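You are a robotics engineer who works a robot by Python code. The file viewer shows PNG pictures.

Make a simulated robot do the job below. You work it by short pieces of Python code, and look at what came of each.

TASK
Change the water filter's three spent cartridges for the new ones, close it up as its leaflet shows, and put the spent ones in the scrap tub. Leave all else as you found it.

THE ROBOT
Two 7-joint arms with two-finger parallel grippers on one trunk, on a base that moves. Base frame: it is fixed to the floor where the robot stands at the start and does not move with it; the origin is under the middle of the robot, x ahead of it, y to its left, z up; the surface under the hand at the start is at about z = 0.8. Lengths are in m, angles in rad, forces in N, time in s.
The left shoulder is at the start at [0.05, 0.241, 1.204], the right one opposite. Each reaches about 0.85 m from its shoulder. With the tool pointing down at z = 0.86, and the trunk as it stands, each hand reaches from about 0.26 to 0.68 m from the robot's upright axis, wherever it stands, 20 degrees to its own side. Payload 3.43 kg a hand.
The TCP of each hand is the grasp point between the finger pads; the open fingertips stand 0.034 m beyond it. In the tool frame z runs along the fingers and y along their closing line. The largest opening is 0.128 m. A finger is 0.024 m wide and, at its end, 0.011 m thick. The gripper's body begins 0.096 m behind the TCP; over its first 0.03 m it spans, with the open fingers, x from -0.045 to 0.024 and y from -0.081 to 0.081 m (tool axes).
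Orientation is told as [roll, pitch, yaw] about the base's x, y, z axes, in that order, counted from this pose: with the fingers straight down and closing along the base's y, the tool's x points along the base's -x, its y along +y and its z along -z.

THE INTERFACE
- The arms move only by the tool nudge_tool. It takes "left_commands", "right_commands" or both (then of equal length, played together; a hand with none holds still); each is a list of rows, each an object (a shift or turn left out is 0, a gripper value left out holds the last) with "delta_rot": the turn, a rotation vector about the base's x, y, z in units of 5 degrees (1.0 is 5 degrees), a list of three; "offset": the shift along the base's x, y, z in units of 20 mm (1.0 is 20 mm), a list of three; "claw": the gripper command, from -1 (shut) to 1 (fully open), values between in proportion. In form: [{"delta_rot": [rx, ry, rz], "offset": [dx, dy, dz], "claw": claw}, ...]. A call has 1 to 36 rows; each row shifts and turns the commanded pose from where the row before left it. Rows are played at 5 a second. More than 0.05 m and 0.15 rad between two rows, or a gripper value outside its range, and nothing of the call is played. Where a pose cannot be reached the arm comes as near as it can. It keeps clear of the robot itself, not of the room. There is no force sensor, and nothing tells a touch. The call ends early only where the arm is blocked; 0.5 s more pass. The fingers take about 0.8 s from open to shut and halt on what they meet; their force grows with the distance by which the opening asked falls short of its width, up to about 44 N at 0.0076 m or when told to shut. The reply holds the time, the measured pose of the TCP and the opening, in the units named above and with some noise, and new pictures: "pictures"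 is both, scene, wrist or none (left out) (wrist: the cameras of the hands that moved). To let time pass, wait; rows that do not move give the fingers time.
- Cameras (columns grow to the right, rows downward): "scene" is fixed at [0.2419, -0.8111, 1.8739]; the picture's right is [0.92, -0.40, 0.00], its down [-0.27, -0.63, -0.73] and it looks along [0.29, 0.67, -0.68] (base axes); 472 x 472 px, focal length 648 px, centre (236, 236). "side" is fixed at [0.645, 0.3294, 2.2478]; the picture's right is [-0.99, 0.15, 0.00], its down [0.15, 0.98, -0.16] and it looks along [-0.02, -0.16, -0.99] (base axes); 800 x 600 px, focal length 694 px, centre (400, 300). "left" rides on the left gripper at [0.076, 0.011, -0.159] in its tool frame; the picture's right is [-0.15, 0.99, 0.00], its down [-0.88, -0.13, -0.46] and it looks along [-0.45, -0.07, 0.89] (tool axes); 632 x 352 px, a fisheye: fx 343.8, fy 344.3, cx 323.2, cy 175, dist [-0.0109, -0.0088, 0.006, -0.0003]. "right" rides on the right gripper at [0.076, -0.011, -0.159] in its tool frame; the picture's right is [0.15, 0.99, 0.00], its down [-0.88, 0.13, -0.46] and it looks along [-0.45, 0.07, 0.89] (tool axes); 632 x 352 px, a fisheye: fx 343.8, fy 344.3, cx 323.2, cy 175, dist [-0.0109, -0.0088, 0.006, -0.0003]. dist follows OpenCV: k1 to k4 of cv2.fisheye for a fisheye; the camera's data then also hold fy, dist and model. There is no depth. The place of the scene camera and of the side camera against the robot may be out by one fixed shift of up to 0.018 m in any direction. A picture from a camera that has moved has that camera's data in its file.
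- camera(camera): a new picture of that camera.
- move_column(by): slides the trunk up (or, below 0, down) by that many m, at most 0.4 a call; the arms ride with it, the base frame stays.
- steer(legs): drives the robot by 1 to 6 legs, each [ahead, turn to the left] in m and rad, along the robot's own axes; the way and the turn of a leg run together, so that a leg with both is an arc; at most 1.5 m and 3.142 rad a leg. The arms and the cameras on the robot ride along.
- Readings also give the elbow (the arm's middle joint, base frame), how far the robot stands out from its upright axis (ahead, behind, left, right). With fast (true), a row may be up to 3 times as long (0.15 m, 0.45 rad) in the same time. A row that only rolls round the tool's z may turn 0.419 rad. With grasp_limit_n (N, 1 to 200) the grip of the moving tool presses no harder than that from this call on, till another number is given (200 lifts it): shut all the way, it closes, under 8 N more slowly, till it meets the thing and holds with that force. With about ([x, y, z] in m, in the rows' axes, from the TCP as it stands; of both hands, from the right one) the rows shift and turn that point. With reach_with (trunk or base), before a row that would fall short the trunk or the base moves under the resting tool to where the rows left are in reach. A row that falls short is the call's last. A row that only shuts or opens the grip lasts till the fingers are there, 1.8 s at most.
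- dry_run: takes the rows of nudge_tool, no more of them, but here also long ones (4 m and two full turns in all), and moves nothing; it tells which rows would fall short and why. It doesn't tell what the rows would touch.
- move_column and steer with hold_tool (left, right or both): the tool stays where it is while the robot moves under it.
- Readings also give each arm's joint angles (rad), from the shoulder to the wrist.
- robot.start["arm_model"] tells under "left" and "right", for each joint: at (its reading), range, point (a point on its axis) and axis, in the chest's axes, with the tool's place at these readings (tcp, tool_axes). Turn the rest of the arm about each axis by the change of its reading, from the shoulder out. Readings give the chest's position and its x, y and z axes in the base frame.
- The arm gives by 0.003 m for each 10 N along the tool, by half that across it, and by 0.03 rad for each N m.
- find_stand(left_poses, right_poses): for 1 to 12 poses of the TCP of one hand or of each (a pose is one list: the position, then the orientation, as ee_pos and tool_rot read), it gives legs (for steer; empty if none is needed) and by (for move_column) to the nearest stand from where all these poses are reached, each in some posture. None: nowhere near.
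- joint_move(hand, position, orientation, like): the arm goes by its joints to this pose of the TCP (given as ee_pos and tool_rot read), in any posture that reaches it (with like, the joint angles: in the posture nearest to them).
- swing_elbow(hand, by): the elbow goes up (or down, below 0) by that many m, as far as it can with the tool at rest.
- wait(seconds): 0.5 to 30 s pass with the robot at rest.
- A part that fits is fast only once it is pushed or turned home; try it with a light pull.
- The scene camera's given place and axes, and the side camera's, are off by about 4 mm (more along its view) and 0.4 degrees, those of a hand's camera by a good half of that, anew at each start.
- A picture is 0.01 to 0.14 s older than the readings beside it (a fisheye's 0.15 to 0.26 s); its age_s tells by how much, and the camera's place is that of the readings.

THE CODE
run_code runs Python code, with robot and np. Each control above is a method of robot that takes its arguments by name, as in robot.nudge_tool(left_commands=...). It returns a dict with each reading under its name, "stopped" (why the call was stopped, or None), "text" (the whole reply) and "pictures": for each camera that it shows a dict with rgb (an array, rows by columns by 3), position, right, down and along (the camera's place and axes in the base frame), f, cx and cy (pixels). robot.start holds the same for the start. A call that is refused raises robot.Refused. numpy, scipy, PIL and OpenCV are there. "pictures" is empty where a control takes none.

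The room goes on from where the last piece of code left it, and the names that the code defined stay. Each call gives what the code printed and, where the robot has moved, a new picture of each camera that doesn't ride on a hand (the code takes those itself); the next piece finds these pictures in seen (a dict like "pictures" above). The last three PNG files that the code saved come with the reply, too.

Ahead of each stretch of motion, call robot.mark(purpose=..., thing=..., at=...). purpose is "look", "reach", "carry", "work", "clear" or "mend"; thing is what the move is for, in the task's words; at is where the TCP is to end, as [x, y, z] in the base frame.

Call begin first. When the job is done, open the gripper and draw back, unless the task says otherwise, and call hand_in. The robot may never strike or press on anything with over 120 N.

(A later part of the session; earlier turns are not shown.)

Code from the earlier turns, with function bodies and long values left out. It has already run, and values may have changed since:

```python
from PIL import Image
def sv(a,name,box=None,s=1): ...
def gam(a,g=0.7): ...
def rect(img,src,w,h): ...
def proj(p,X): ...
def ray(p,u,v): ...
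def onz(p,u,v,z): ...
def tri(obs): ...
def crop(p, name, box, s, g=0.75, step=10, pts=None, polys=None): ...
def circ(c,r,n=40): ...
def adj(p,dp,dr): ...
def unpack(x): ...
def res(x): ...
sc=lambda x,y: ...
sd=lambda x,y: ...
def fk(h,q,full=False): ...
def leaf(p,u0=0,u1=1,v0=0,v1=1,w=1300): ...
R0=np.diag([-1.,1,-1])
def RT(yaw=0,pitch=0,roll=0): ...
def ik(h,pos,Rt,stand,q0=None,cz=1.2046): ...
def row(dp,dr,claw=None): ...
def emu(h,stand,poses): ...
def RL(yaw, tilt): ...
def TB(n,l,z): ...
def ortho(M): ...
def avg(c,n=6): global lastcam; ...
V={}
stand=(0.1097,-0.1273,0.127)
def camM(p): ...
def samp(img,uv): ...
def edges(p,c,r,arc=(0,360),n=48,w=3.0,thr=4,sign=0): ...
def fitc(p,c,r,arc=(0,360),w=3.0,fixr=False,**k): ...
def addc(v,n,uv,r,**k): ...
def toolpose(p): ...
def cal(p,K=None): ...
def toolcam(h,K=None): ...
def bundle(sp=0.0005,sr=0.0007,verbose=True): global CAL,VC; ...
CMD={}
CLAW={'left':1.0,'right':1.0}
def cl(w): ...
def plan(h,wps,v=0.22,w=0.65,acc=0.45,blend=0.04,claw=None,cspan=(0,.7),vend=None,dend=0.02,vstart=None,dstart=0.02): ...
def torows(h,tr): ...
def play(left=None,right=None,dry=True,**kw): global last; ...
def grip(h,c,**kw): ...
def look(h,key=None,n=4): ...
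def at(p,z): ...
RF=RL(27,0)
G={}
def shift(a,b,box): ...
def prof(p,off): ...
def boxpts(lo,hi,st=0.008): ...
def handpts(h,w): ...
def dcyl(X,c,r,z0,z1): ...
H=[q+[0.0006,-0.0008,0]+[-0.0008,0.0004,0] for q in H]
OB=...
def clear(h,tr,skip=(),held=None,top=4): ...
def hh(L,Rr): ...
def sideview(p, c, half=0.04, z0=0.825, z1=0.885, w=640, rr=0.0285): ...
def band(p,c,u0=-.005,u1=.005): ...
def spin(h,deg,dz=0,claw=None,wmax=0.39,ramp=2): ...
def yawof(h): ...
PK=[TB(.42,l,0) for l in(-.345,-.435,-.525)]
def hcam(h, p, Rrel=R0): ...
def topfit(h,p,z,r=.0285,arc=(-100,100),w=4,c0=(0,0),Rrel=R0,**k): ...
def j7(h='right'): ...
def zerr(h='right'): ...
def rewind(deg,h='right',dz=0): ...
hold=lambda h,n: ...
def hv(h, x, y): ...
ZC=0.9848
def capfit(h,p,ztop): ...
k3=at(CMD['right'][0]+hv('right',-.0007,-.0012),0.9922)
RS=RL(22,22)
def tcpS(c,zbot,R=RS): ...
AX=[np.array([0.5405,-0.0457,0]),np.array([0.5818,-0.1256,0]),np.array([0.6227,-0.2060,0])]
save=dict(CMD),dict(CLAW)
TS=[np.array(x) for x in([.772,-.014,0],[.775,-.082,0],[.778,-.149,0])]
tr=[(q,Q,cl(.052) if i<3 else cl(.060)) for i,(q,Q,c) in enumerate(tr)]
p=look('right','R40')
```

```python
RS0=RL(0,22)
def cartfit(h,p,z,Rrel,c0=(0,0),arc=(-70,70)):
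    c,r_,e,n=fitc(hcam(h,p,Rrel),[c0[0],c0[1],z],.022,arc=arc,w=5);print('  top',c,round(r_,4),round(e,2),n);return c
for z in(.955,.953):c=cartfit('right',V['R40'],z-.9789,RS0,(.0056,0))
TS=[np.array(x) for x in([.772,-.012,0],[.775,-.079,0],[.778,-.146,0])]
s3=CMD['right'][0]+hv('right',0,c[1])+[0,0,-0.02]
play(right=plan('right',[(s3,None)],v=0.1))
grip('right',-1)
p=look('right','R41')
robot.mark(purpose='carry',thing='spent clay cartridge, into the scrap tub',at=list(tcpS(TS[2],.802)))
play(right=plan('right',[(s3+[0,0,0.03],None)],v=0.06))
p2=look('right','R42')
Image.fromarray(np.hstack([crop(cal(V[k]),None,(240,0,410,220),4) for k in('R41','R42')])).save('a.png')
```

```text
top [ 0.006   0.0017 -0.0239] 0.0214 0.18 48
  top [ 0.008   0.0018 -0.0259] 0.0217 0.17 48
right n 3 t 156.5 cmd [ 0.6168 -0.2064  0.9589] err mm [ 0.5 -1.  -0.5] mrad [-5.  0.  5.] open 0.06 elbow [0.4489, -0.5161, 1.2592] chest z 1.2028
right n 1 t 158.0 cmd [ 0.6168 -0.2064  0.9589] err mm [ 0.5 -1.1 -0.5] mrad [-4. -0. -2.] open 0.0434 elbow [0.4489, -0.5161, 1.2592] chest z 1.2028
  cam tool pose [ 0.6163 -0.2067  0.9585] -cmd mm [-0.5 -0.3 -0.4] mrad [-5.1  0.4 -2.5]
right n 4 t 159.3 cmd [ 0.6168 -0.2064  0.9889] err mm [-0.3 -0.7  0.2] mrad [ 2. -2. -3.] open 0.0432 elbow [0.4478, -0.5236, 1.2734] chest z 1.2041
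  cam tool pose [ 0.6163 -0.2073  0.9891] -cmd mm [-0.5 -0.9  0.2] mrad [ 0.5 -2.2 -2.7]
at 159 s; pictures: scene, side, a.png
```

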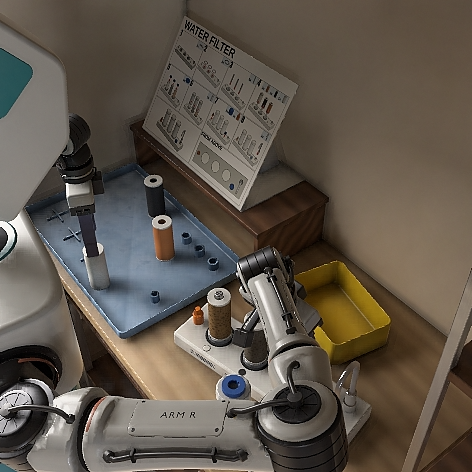

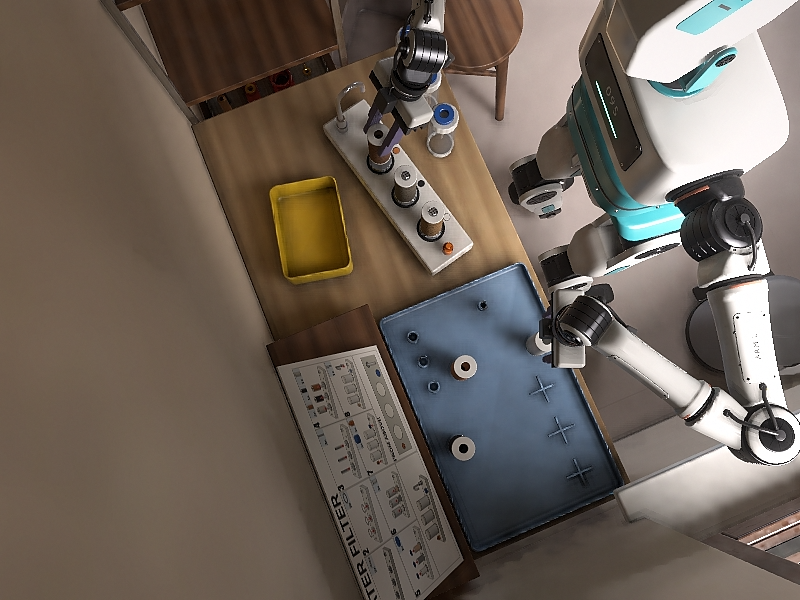

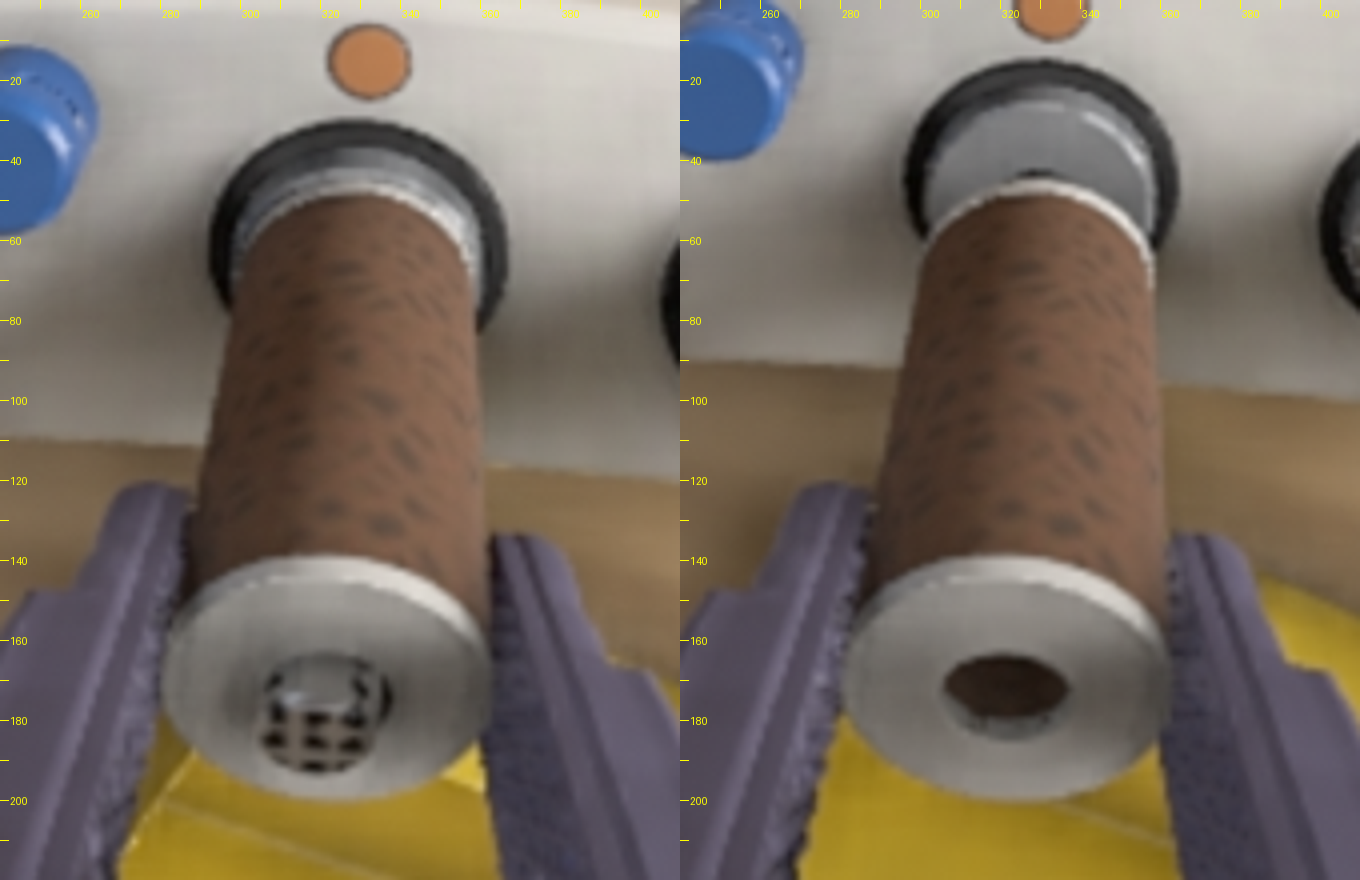

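```python
s3=s3+hv('right',0,-.0006)
tr=plan('right',[(s3+[0,0,0.128],RS),(tcpS(TS[2],.975),RS),(tcpS(TS[2],.802),RS)],blend=[.012,.06],vstart=.12,dstart=.085,vend=.04,dend=.008)
play(right=tr)
p=look('right','R43')
crop(p,'a.png',(100,0,540,260),3)
```

```text
right n 16 t 162.8 cmd [ 0.7728 -0.1481  0.9089] err mm [-0.8 -0.2  1.4] mrad [ 3. -2. -2.] open 0.0432 elbow [0.4985, -0.3968, 1.2087] chest z 1.2022
  cam tool pose [ 0.7725 -0.1475  0.9103] -cmd mm [-0.3  0.6  1.4] mrad [ 1.9 -1.3 -3.6]
at 163 s; pictures: scene, side, a.png
```

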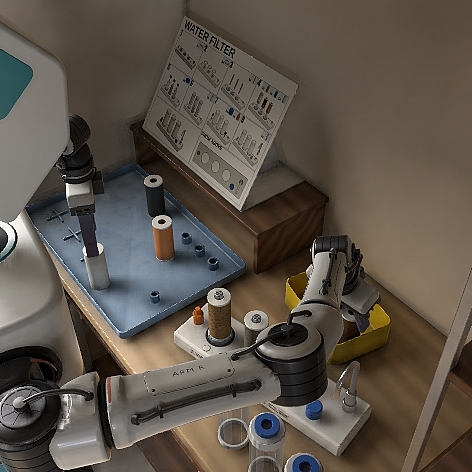

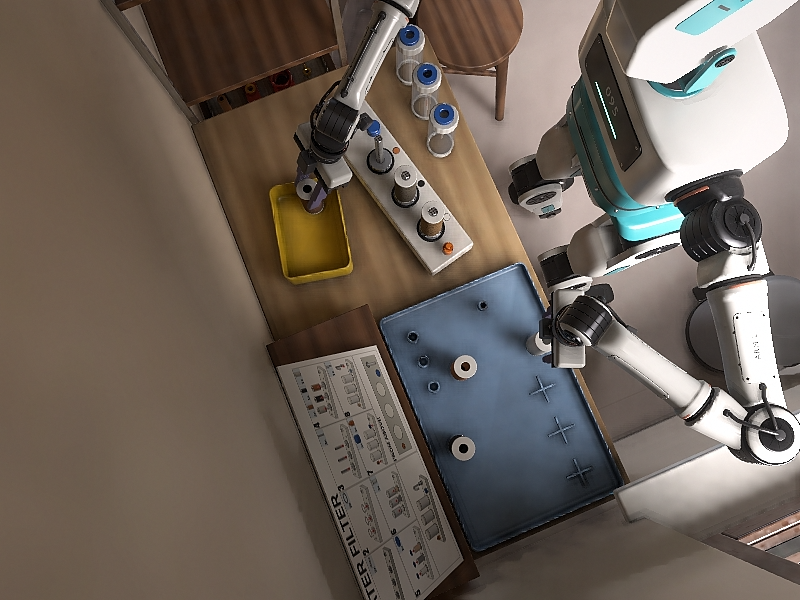

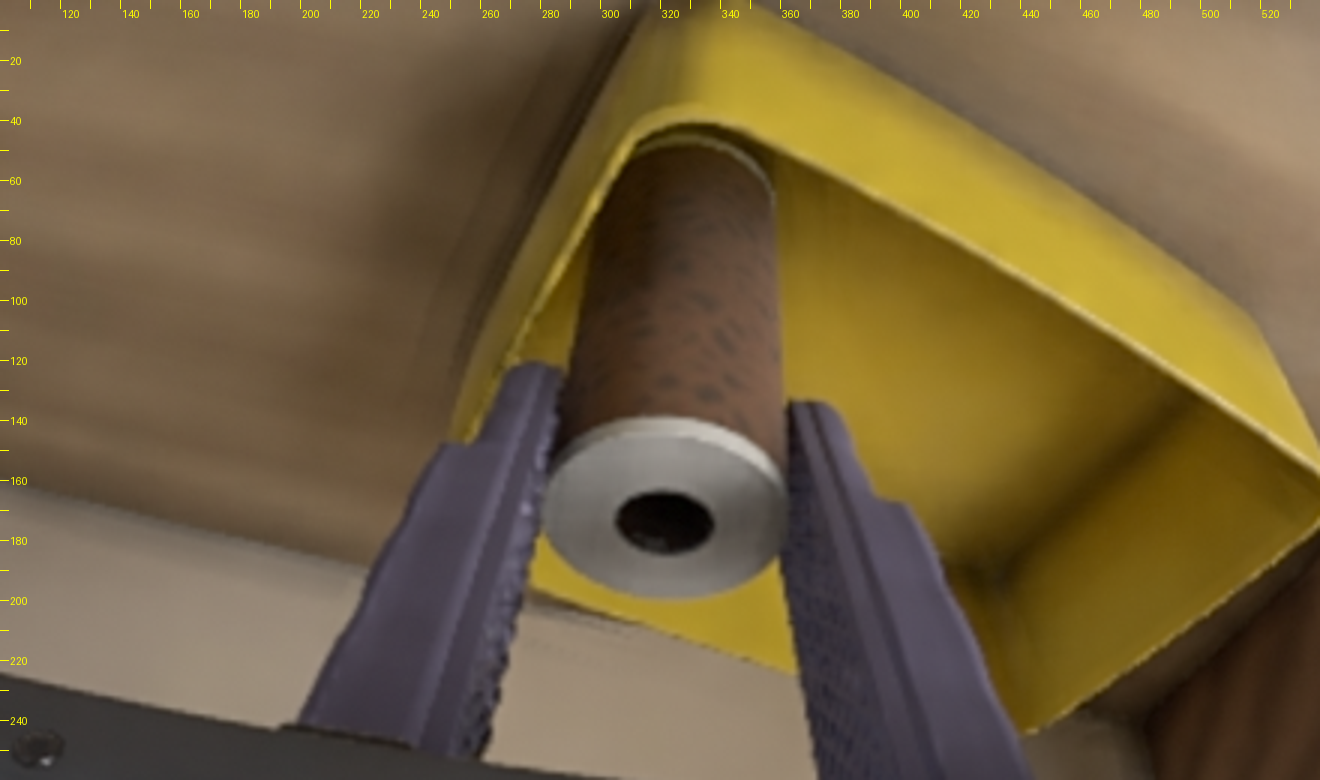

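```python
def release_to(i,nm,prev):
    robot.mark(purpose='clear',thing=prev,at=list(CMD['right'][0]+[0,0,.06]))
    play(right=[(CMD['right'][0]+[0,0,.0005],RS,cl(.054))],dry=False)
    robot.mark(purpose='reach',thing=nm,at=list(tcpS(AX[i],.852)))
    tr=plan('right',[(at(CMD['right'][0],1.03),RS),(tcpS(AX[i],.925),RS),(tcpS(AX[i],.872),RS)],blend=[.07,.035],vstart=.1,dstart=.02)
    tr=[(q,Q,cl(.054) if k<4 else cl(.060)) for k,(q,Q,c) in enumerate(tr)];clear('right',tr)
    play(right=tr)
OB['H3']=(H[2],.008,.83,.964);OB['T3']=(TS[2],.022,.8,.905)
release_to(1,'spent carbon cartridge','spent clay cartridge')
p=look('right','R44');c=cartfit('right',V['R44'],.954-.9789,RS0,(.0065,0))
crop(p,'a.png',(150,0,480,240),3.6)
```

```text
right n 1 t 163.6 cmd [ 0.7728 -0.1481  0.9094] err mm [0.5 1.8 0.1] mrad [-4.  3. -2.] open 0.0544 elbow [0.4994, -0.3957, 1.2105] chest z 1.202
right clear [('T3', 0.005), ('H2', 0.007), ('H1', 0.027), ('spout', 0.031)]
right n 12 t 166.4 cmd [ 0.5766 -0.1277  0.9789] err mm [-0.6  0.3 -0. ] mrad [-6. -1. -4.] open 0.0603 elbow [0.4744, -0.446, 1.2905] chest z 1.2025
  cam tool pose [ 0.5754 -0.1282  0.9787] -cmd mm [-1.2 -0.5 -0.2] mrad [-3.7 -1.2 -2.1]
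  top [ 0.0071  0.     -0.0249] 0.0219 0.14 48
at 166 s; pictures: scene, side, a.png
```

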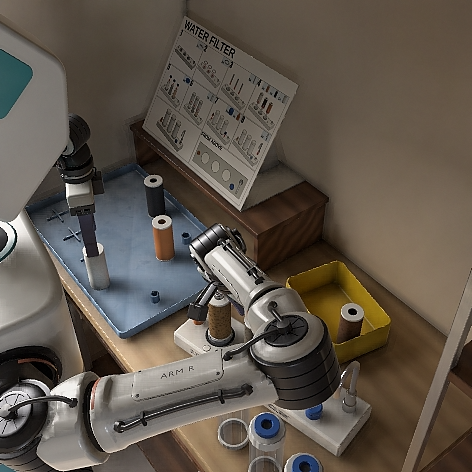

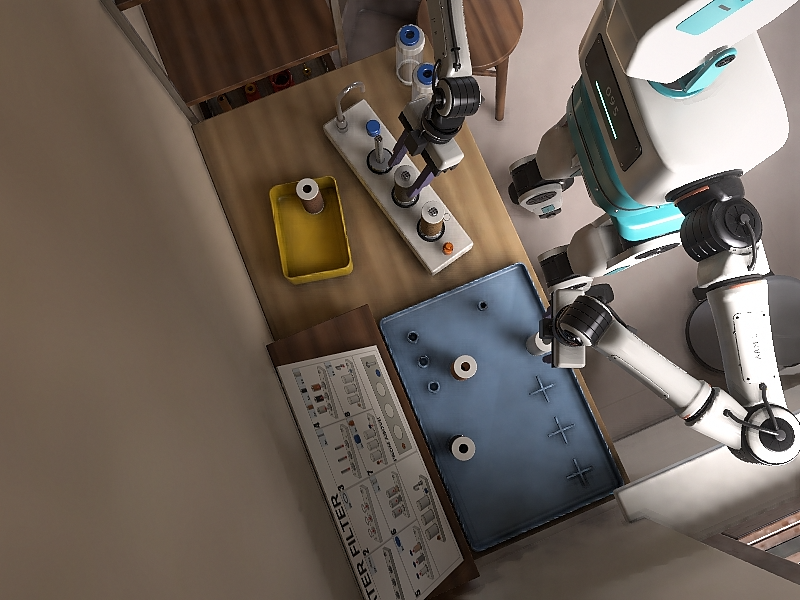

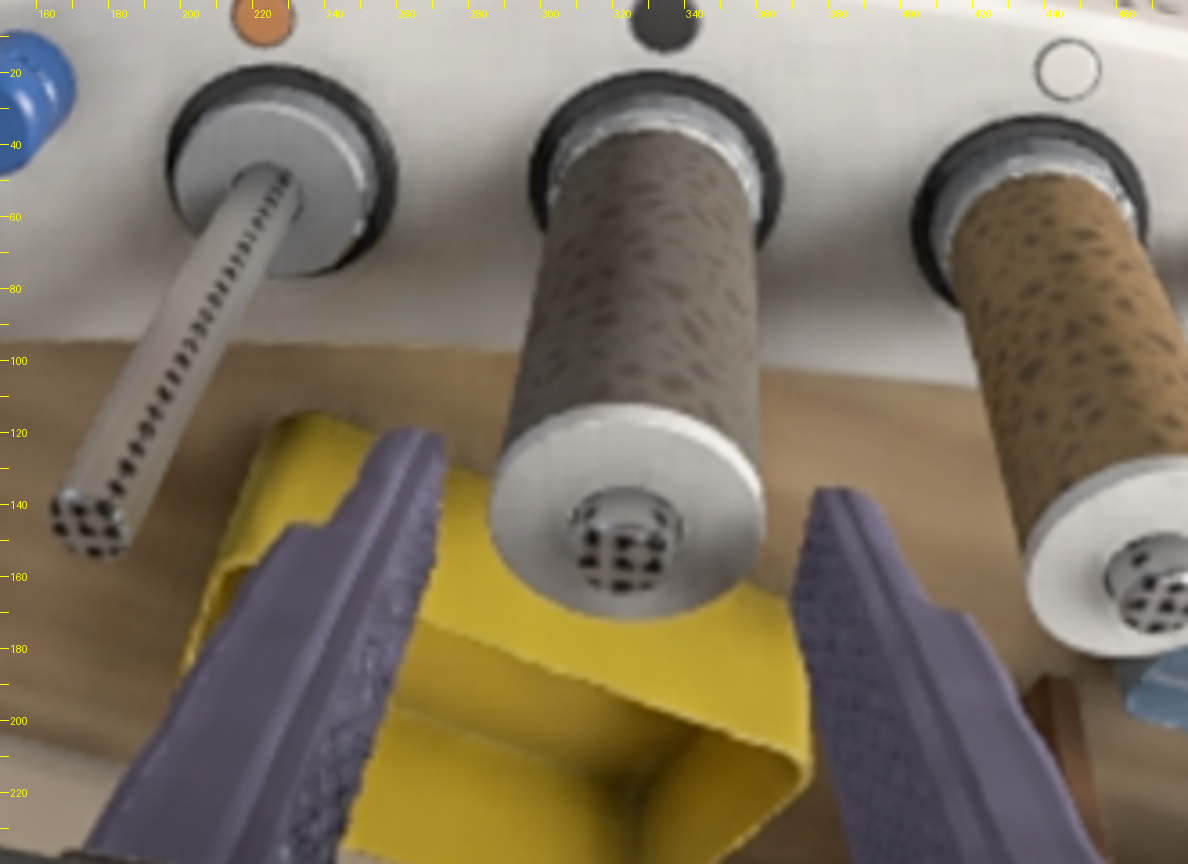

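```python
def take_out(i,nm,dy):
    s=CMD['right'][0]+hv('right',0,dy)+[0,0,-0.02]
    play(right=plan('right',[(s,None)],v=0.1))
    grip('right',-1);assert 0.041<last['right_opening']<0.046
    robot.mark(purpose='carry',thing=nm+', into the scrap tub',at=list(tcpS(TS[i],.803)))
    tr=plan('right',[(s+[0,0,0.128],RS),(tcpS(TS[i],.975),RS),(tcpS(TS[i],.8028),RS)],blend=[.012,.06],vstart=.11,dstart=.115,vend=.04,dend=.008)
    clear('right',tr[7:])
    play(right=tr)
take_out(1,'spent carbon cartridge',0)
p=look('right','R45')
crop(p,'a.png',(100,0,540,260),3)
```

```text
right n 3 t 167.3 cmd [ 0.5766 -0.1277  0.9589] err mm [0.6 0.  1.8] mrad [-4. -0. -0.] open 0.0603 elbow [0.4815, -0.443, 1.2776] chest z 1.2024
right n 1 t 168.7 cmd [ 0.5766 -0.1277  0.9589] err mm [0.5 0.1 1.8] mrad [-3. -0. -0.] open 0.0432 elbow [0.4815, -0.443, 1.2776] chest z 1.2024
right clear [('T3', 0.025), ('H2', 0.038), ('H3', 0.045), ('table', 0.074)]
right n 18 t 172.6 cmd [ 0.7698 -0.0811  0.9097] err mm [-0.7 -0.3  2. ] mrad [-3. -2. -1.] open 0.0432 elbow [0.4992, -0.3347, 1.2036] chest z 1.2061
  cam tool pose [ 0.7686 -0.0818  0.9106] -cmd mm [-1.1 -0.7  0.9] mrad [-2.1 -1.1  0.4]
at 173 s; pictures: scene, side, a.png
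```

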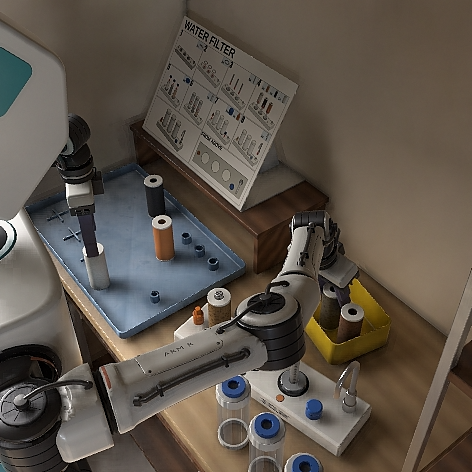

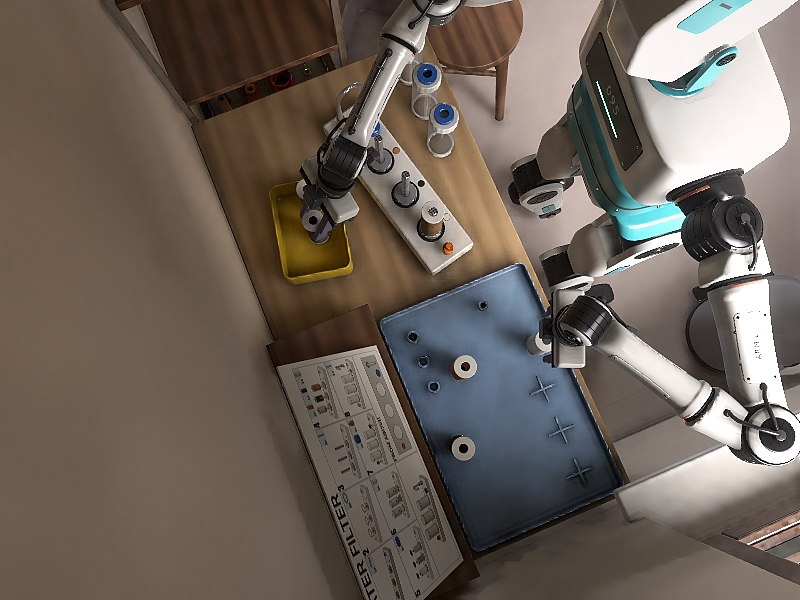

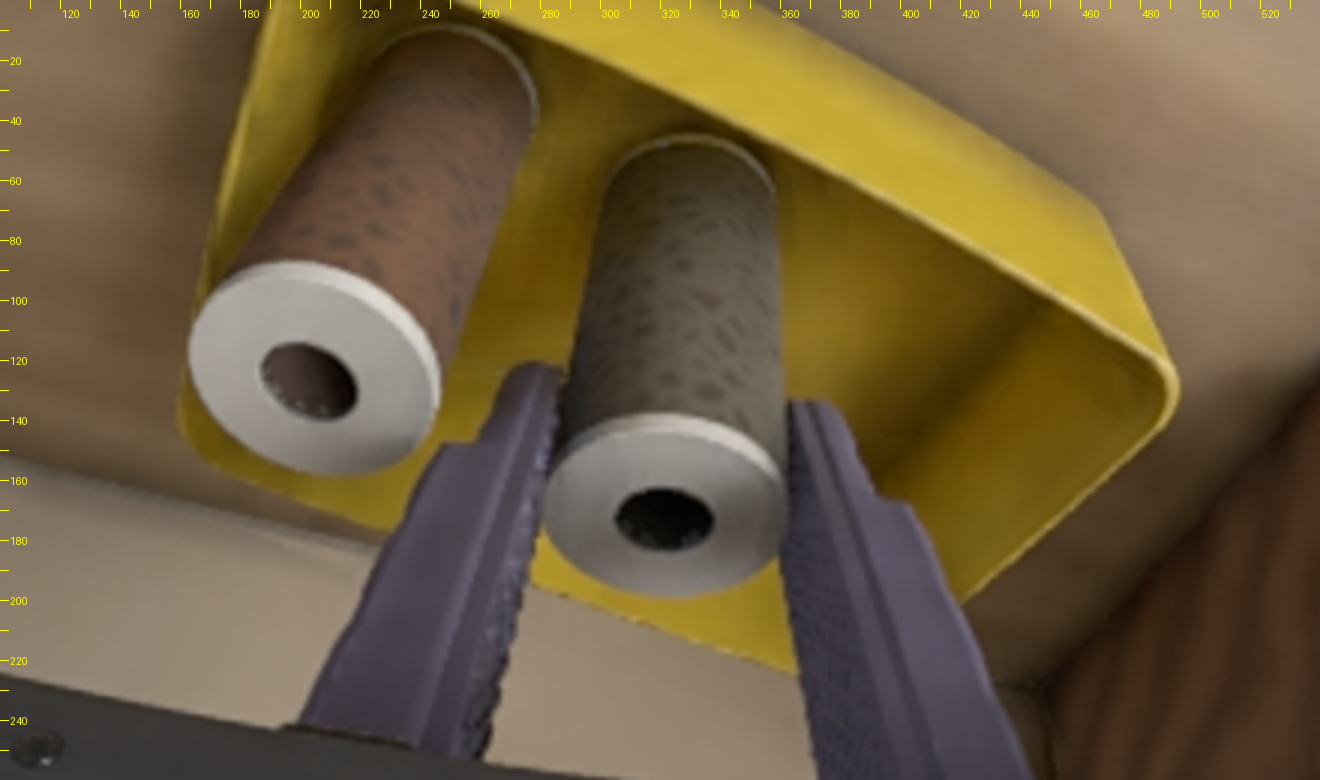

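```python
OB['H2']=(H[1],.008,.83,.964);OB['T2']=(TS[1],.022,.8,.905)
release_to(0,'spent fibre cartridge','spent carbon cartridge')
p=look('right','R46');c=cartfit('right',V['R46'],.954-.9789,RS0,(.0065,0))
crop(p,'a.png',(60,0,480,240),3)
```

```text
right n 1 t 173.4 cmd [ 0.7698 -0.0811  0.9102] err mm [-0.4 -0.8 -0. ] mrad [-3. -2. -1.] open 0.0541 elbow [0.4995, -0.3376, 1.2018] chest z 1.2059
right clear [('T2', 0.005), ('T3', 0.006), ('H1', 0.007), ('H2', 0.041)]
right n 13 t 176.4 cmd [ 0.5353 -0.0478  0.9789] err mm [0.1 2.2 0.7] mrad [ 2.  3. -2.] open 0.0601 elbow [0.4846, -0.3606, 1.2987] chest z 1.2057
  cam tool pose [ 0.5349 -0.0463  0.9785] -cmd mm [-0.4  1.5 -0.4] mrad [ 1.5  2.7 -0.3]
  top [ 0.0073 -0.0024 -0.0249] 0.0216 0.2 48
at 176 s; pictures: scene, side, a.png
```

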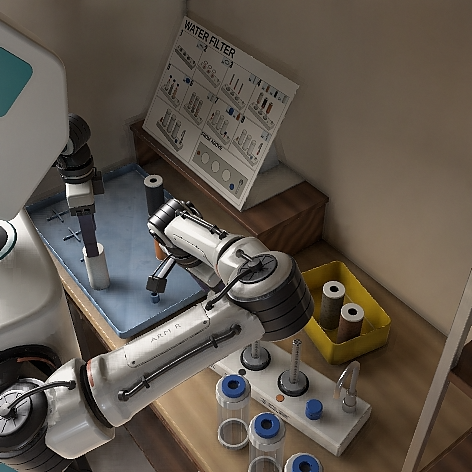

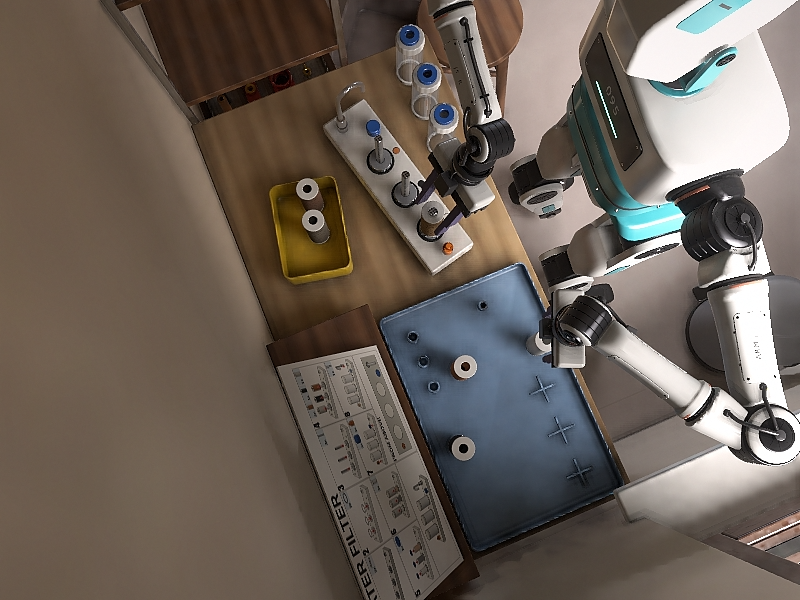

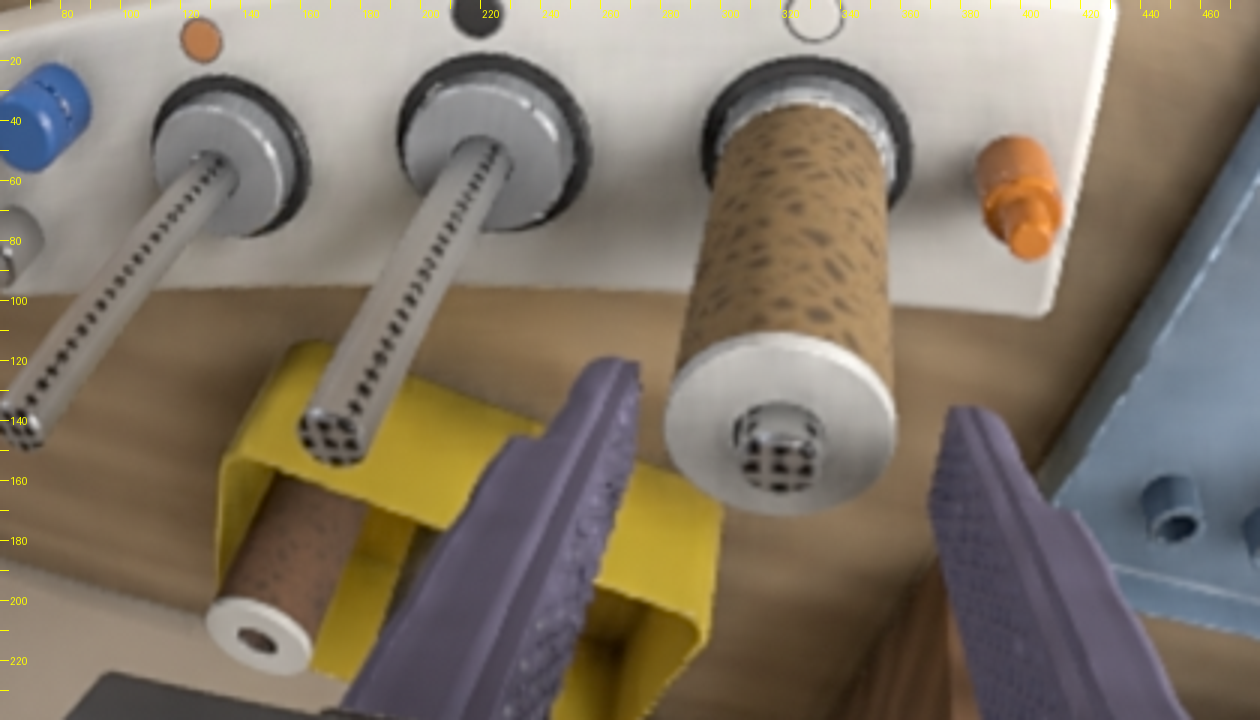

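```python
take_out(0,'spent fibre cartridge',-0.0018)
p=look('right','R47')
crop(p,'a.png',(100,0,540,260),3)
pl=look('left','L16',8)
c=cartfit('left',V['L16'],.9045-.965,R0)
crop(pl,'b.png',(220,40,430,220),5)
```

```text
right n 3 t 177.4 cmd [ 0.536  -0.0495  0.9589] err mm [ 1.3 -0.   0.2] mrad [ 2.  3. -2.] open 0.0601 elbow [0.4895, -0.3605, 1.2902] chest z 1.2057
right n 1 t 179.1 cmd [ 0.536  -0.0495  0.9589] err mm [ 0.2 -0.2 -1. ] mrad [4. 4. 2.] open 0.0428 elbow [0.4895, -0.3605, 1.2902] chest z 1.2057
right clear [('T2', 0.025), ('H2', 0.062), ('H1', 0.066), ('table', 0.074)]
right n 19 t 183.2 cmd [ 0.7668 -0.0141  0.9097] err mm [2.2 0.1 0.5] mrad [ 2.  1. -0.] open 0.0427 elbow [0.4835, -0.2632, 1.1829] chest z 1.2033
  cam tool pose [ 0.7676 -0.0141  0.9099] -cmd mm [0.8 0.  0.2] mrad [0.7 1.9 0.5]
  cam tool pose [0.3597 0.2263 0.9658] -cmd mm [-0.1 -0.2  0.8] mrad [-4.1 -1.  -2.1]
  top [ 0.0007  0.0009 -0.0605] 0.0225 0.1 48
at 183 s; pictures: scene, side, a.png, b.png
```

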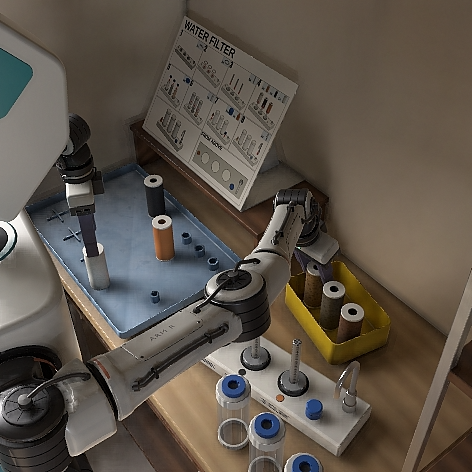

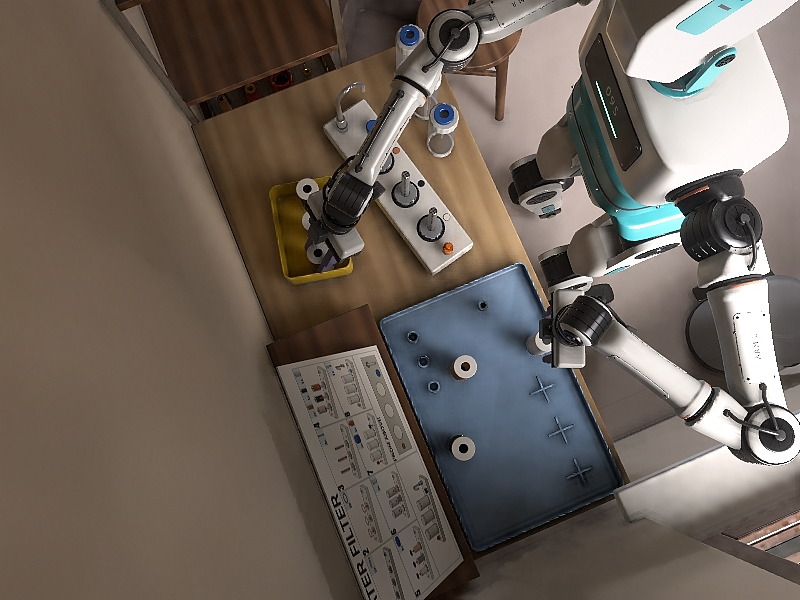

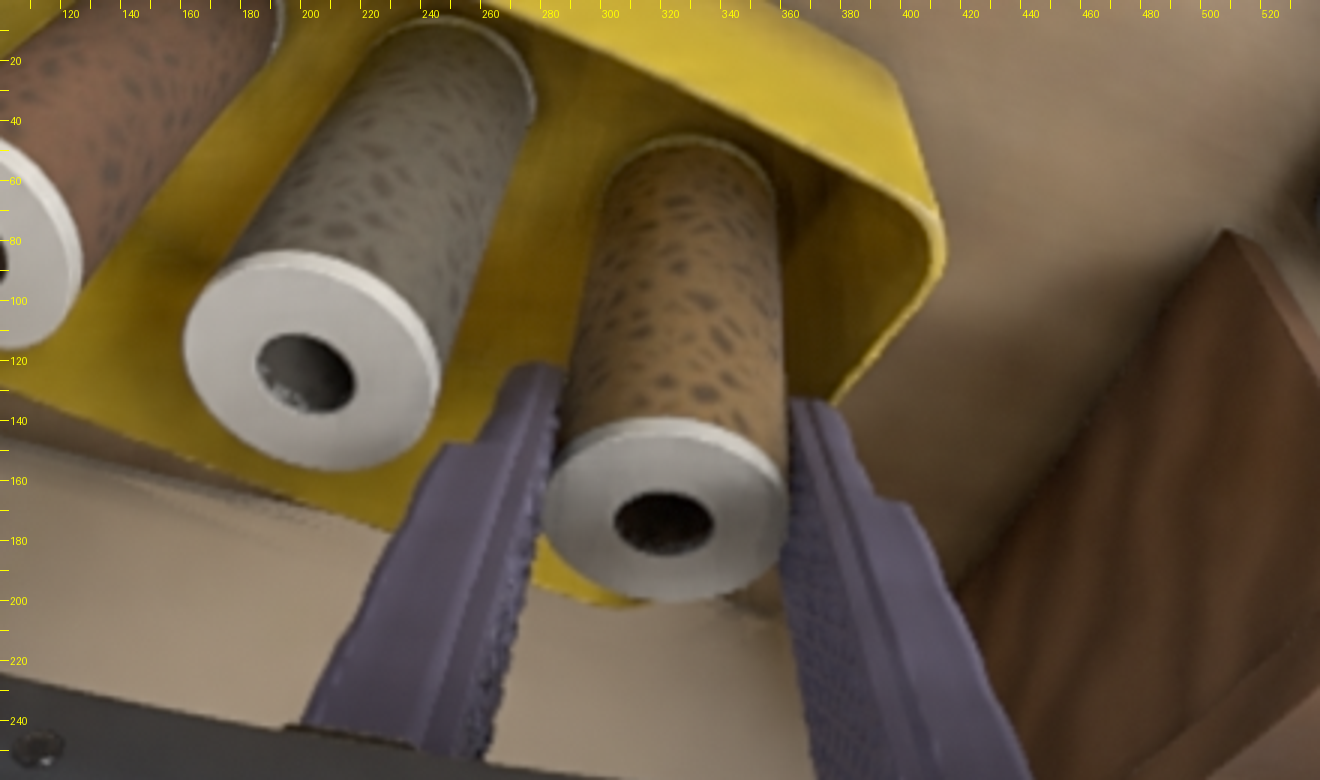

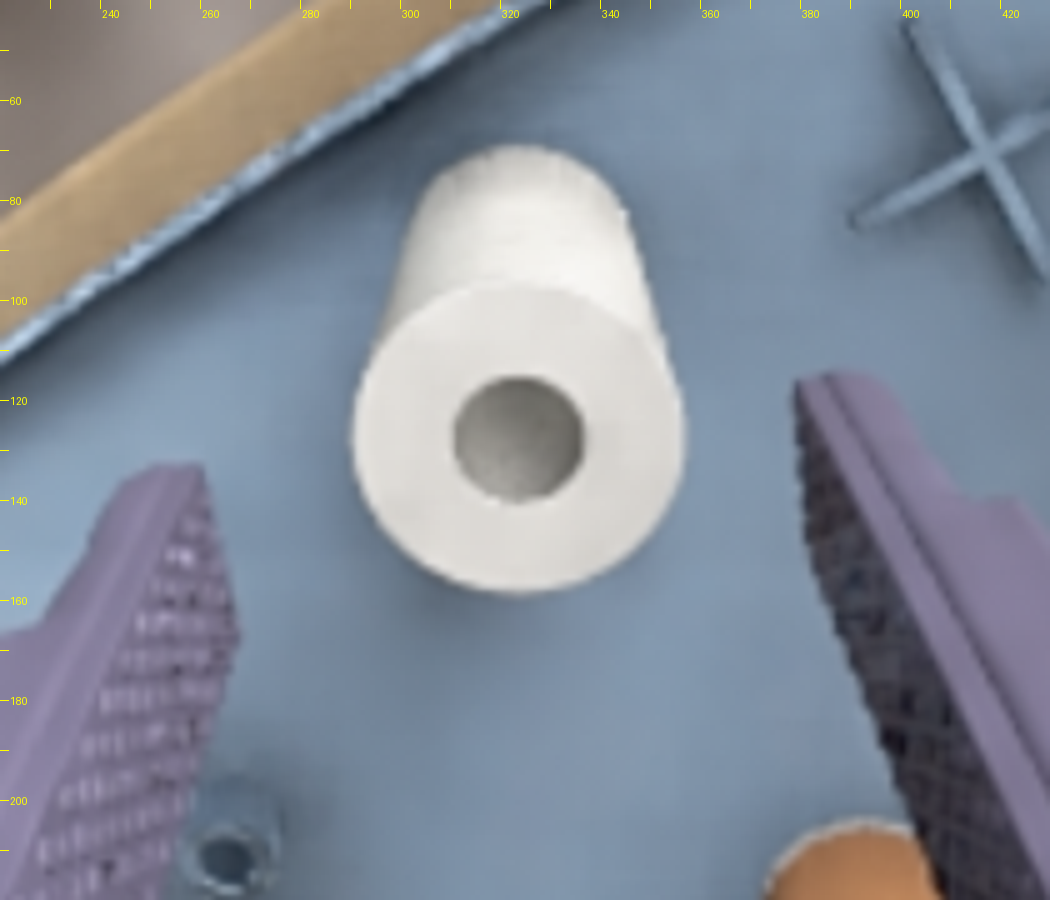

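```python
OB['H1']=(H[0],.008,.83,.964);OB['T1']=(TS[0],.022,.8,.905)
robot.mark(purpose='clear',thing='spent fibre cartridge',at=[0.53,-0.36,1.035])
play(right=[(CMD['right'][0]+[0,0,.0005],RS,cl(.054))],dry=False)
RV=RL(60,40);PV=np.array([0.53,-0.36,1.035])
tr=plan('right',[(at(CMD['right'][0],1.05),RS),([0.60,-0.22,1.07],RL(42,30)),(PV,RV)],blend=[.07,.08],vstart=.1,dstart=.02)
tr=[(q,Q,cl(.054) if k<4 else min(1,cl(.054+.015*(k-3)))) for k,(q,Q,c) in enumerate(tr)];clear('right',tr,top=6)
w1=at(CMD['left'][0]+hv('left',.0007,.0009),.895)
tl=plan('left',[(w1,None)],v=.1)
tl=[(q,Q,cl(.062)) for q,Q,c in tl]
robot.mark(purpose='reach',thing='new white fibre cartridge',at=list(w1))
play(right=tr,left=hold('left',len(tr)-len(tl))+tl)
pl=look('left','L17');c=cartfit('left',V['L17'],.9045-.895,R0)
p=look('right','R48',8)
crop(p,'a.png',(0,0,632,352),2.2,step=20,pts=[at(q,.963) for q in AX]+[at(q,.852) for q in AX])
crop(pl,'b.png',(220,40,430,240),4)
```

```text
right n 1 t 184.0 cmd [ 0.7668 -0.0141  0.9102] err mm [ 2.  -0.8 -1.5] mrad [ 2.  1. -0.] open 0.0535 elbow [0.4841, -0.2659, 1.1833] chest z 1.2032
right clear [('T1', 0.005), ('T2', 0.006), ('spout', 0.019), ('P2', 0.043), ('P1', 0.052), ('P3', 0.06)]
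left n 16 t 187.7 cmd [0.3606 0.2273 0.895 ] err mm [ 1.6 -2.6  0.8] mrad [-2. -3. -1.] open 0.062 elbow [0.152, 0.4283, 1.2016] chest z 1.206
right n 16 t 187.7 cmd [ 0.53  -0.36   1.035] err mm [1.2 0.9 1.1] mrad [ 5. -4. -5.] open 0.1279 elbow [0.2118, -0.67, 1.1968] chest z 1.206
  cam tool pose [0.3606 0.2269 0.8945] -cmd mm [-0.  -0.3 -0.5] mrad [ 0.1 -2.3 -3.7]
  top [ 0.0001 -0.0001  0.0095] 0.0225 0.11 48
  cam tool pose [ 0.5313 -0.3595  1.0356] -cmd mm [1.3 0.5 0.6] mrad [ 3.2 -4.4 -2.7]
at 188 s; pictures: scene, side, a.png, b.png
```

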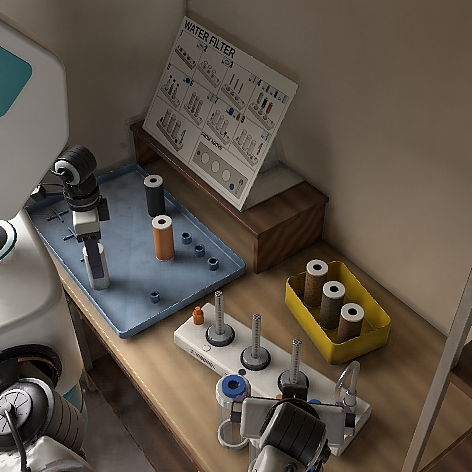

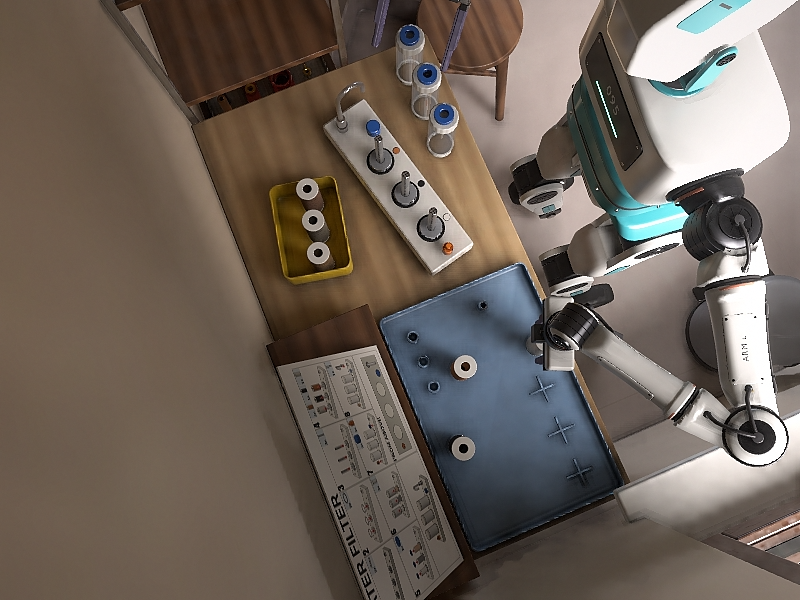

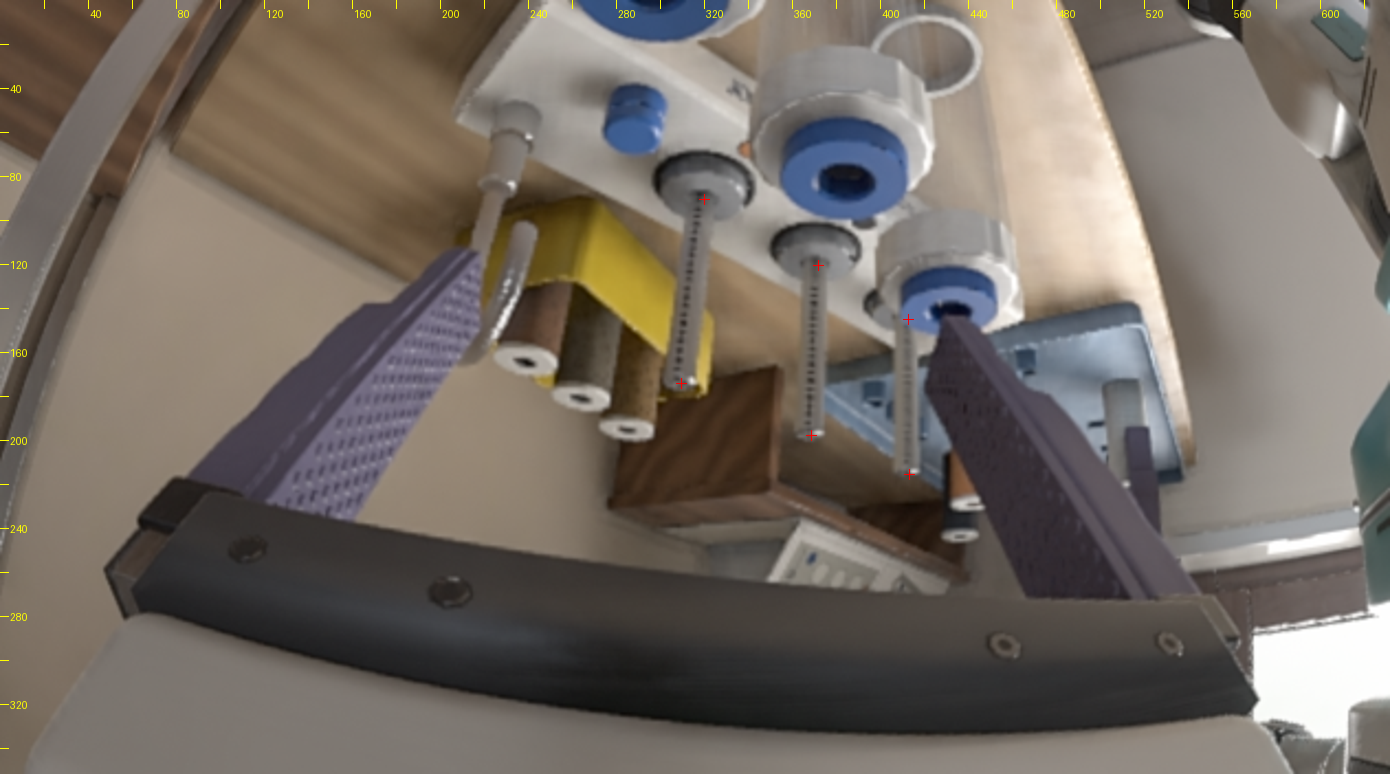

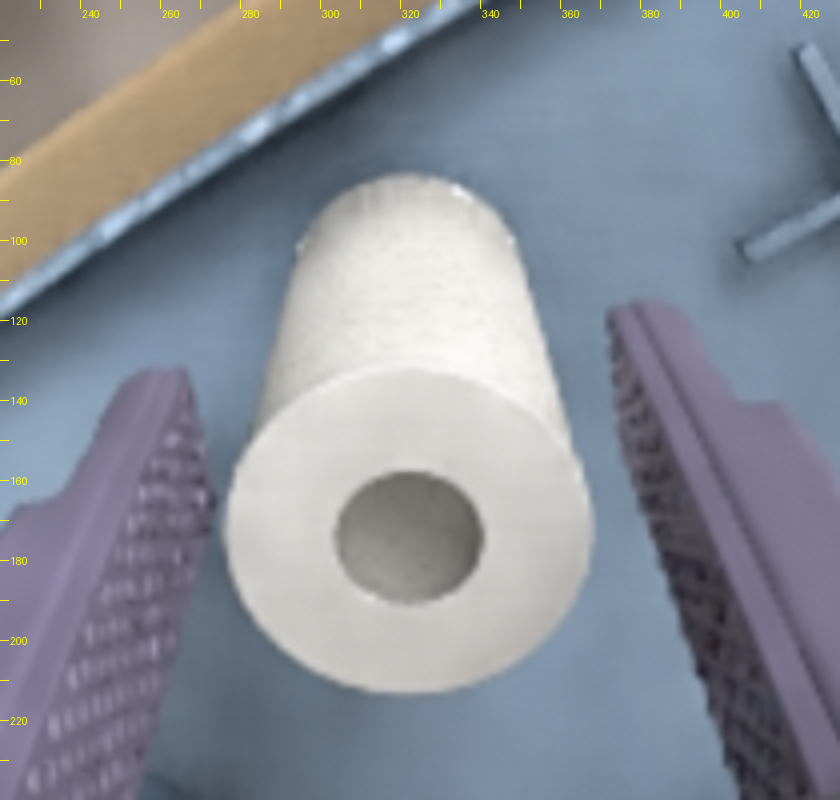

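```python
grip('left',-1,grasp_limit_n=25)
V['L18']=avg('left');cartfit('left',V['L18'],.0095,R0)
RW=CMD['left'][1]
tl=plan('left',[(at(w1,1.0),RW),(at(AX[0],1.09),RW),(at(AX[0],1.0625),RW)],blend=[.07,.02],vend=.06,dend=.01)
clear('left',tl,skip=('cW',),held=(.0225,-.0925,.01))
robot.mark(purpose='carry',thing='new white fibre cartridge, onto the first core',at=list(at(AX[0],.9445)))
play(left=tl)
pl=look('left','L19',8);p=cal(avg('right',8));V['R49']=p;sN=cal(avg('scene',8))
crop(pl,'a.png',(220,20,430,240),4.5)
a=crop(p,None,(380,180,450,260),9);b=crop(sN,None,(190,255,250,335),9)
Image.fromarray(np.hstack([a,b])).save('b.png')
```

```text
left n 1 t 189.0 cmd [0.3606 0.2273 0.895 ] err mm [ 1.5 -2.8  0.7] mrad [-2. -3. -1.] open 0.0433 elbow [0.152, 0.4283, 1.2016] chest z 1.206
  top [-0.0003 -0.0003  0.0095] 0.0229 0.29 48
left clear [('held-H1', 0.015), ('held-H2', 0.059), ('H1', 0.066), ('table', 0.07)]
left n 14 t 192.2 cmd [ 0.5405 -0.0457  1.0625] err mm [-0.2 -2.8 -0.6] mrad [-2. -3. -1.] open 0.0431 elbow [0.408, 0.2241, 1.2955] chest z 1.2036
  cam tool pose [ 0.5394 -0.0464  1.0622] -cmd mm [-1.1 -0.7 -0.3] mrad [ 0.  -4.1 -1.6]
at 192 s; pictures: scene, side, a.png, b.png
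```

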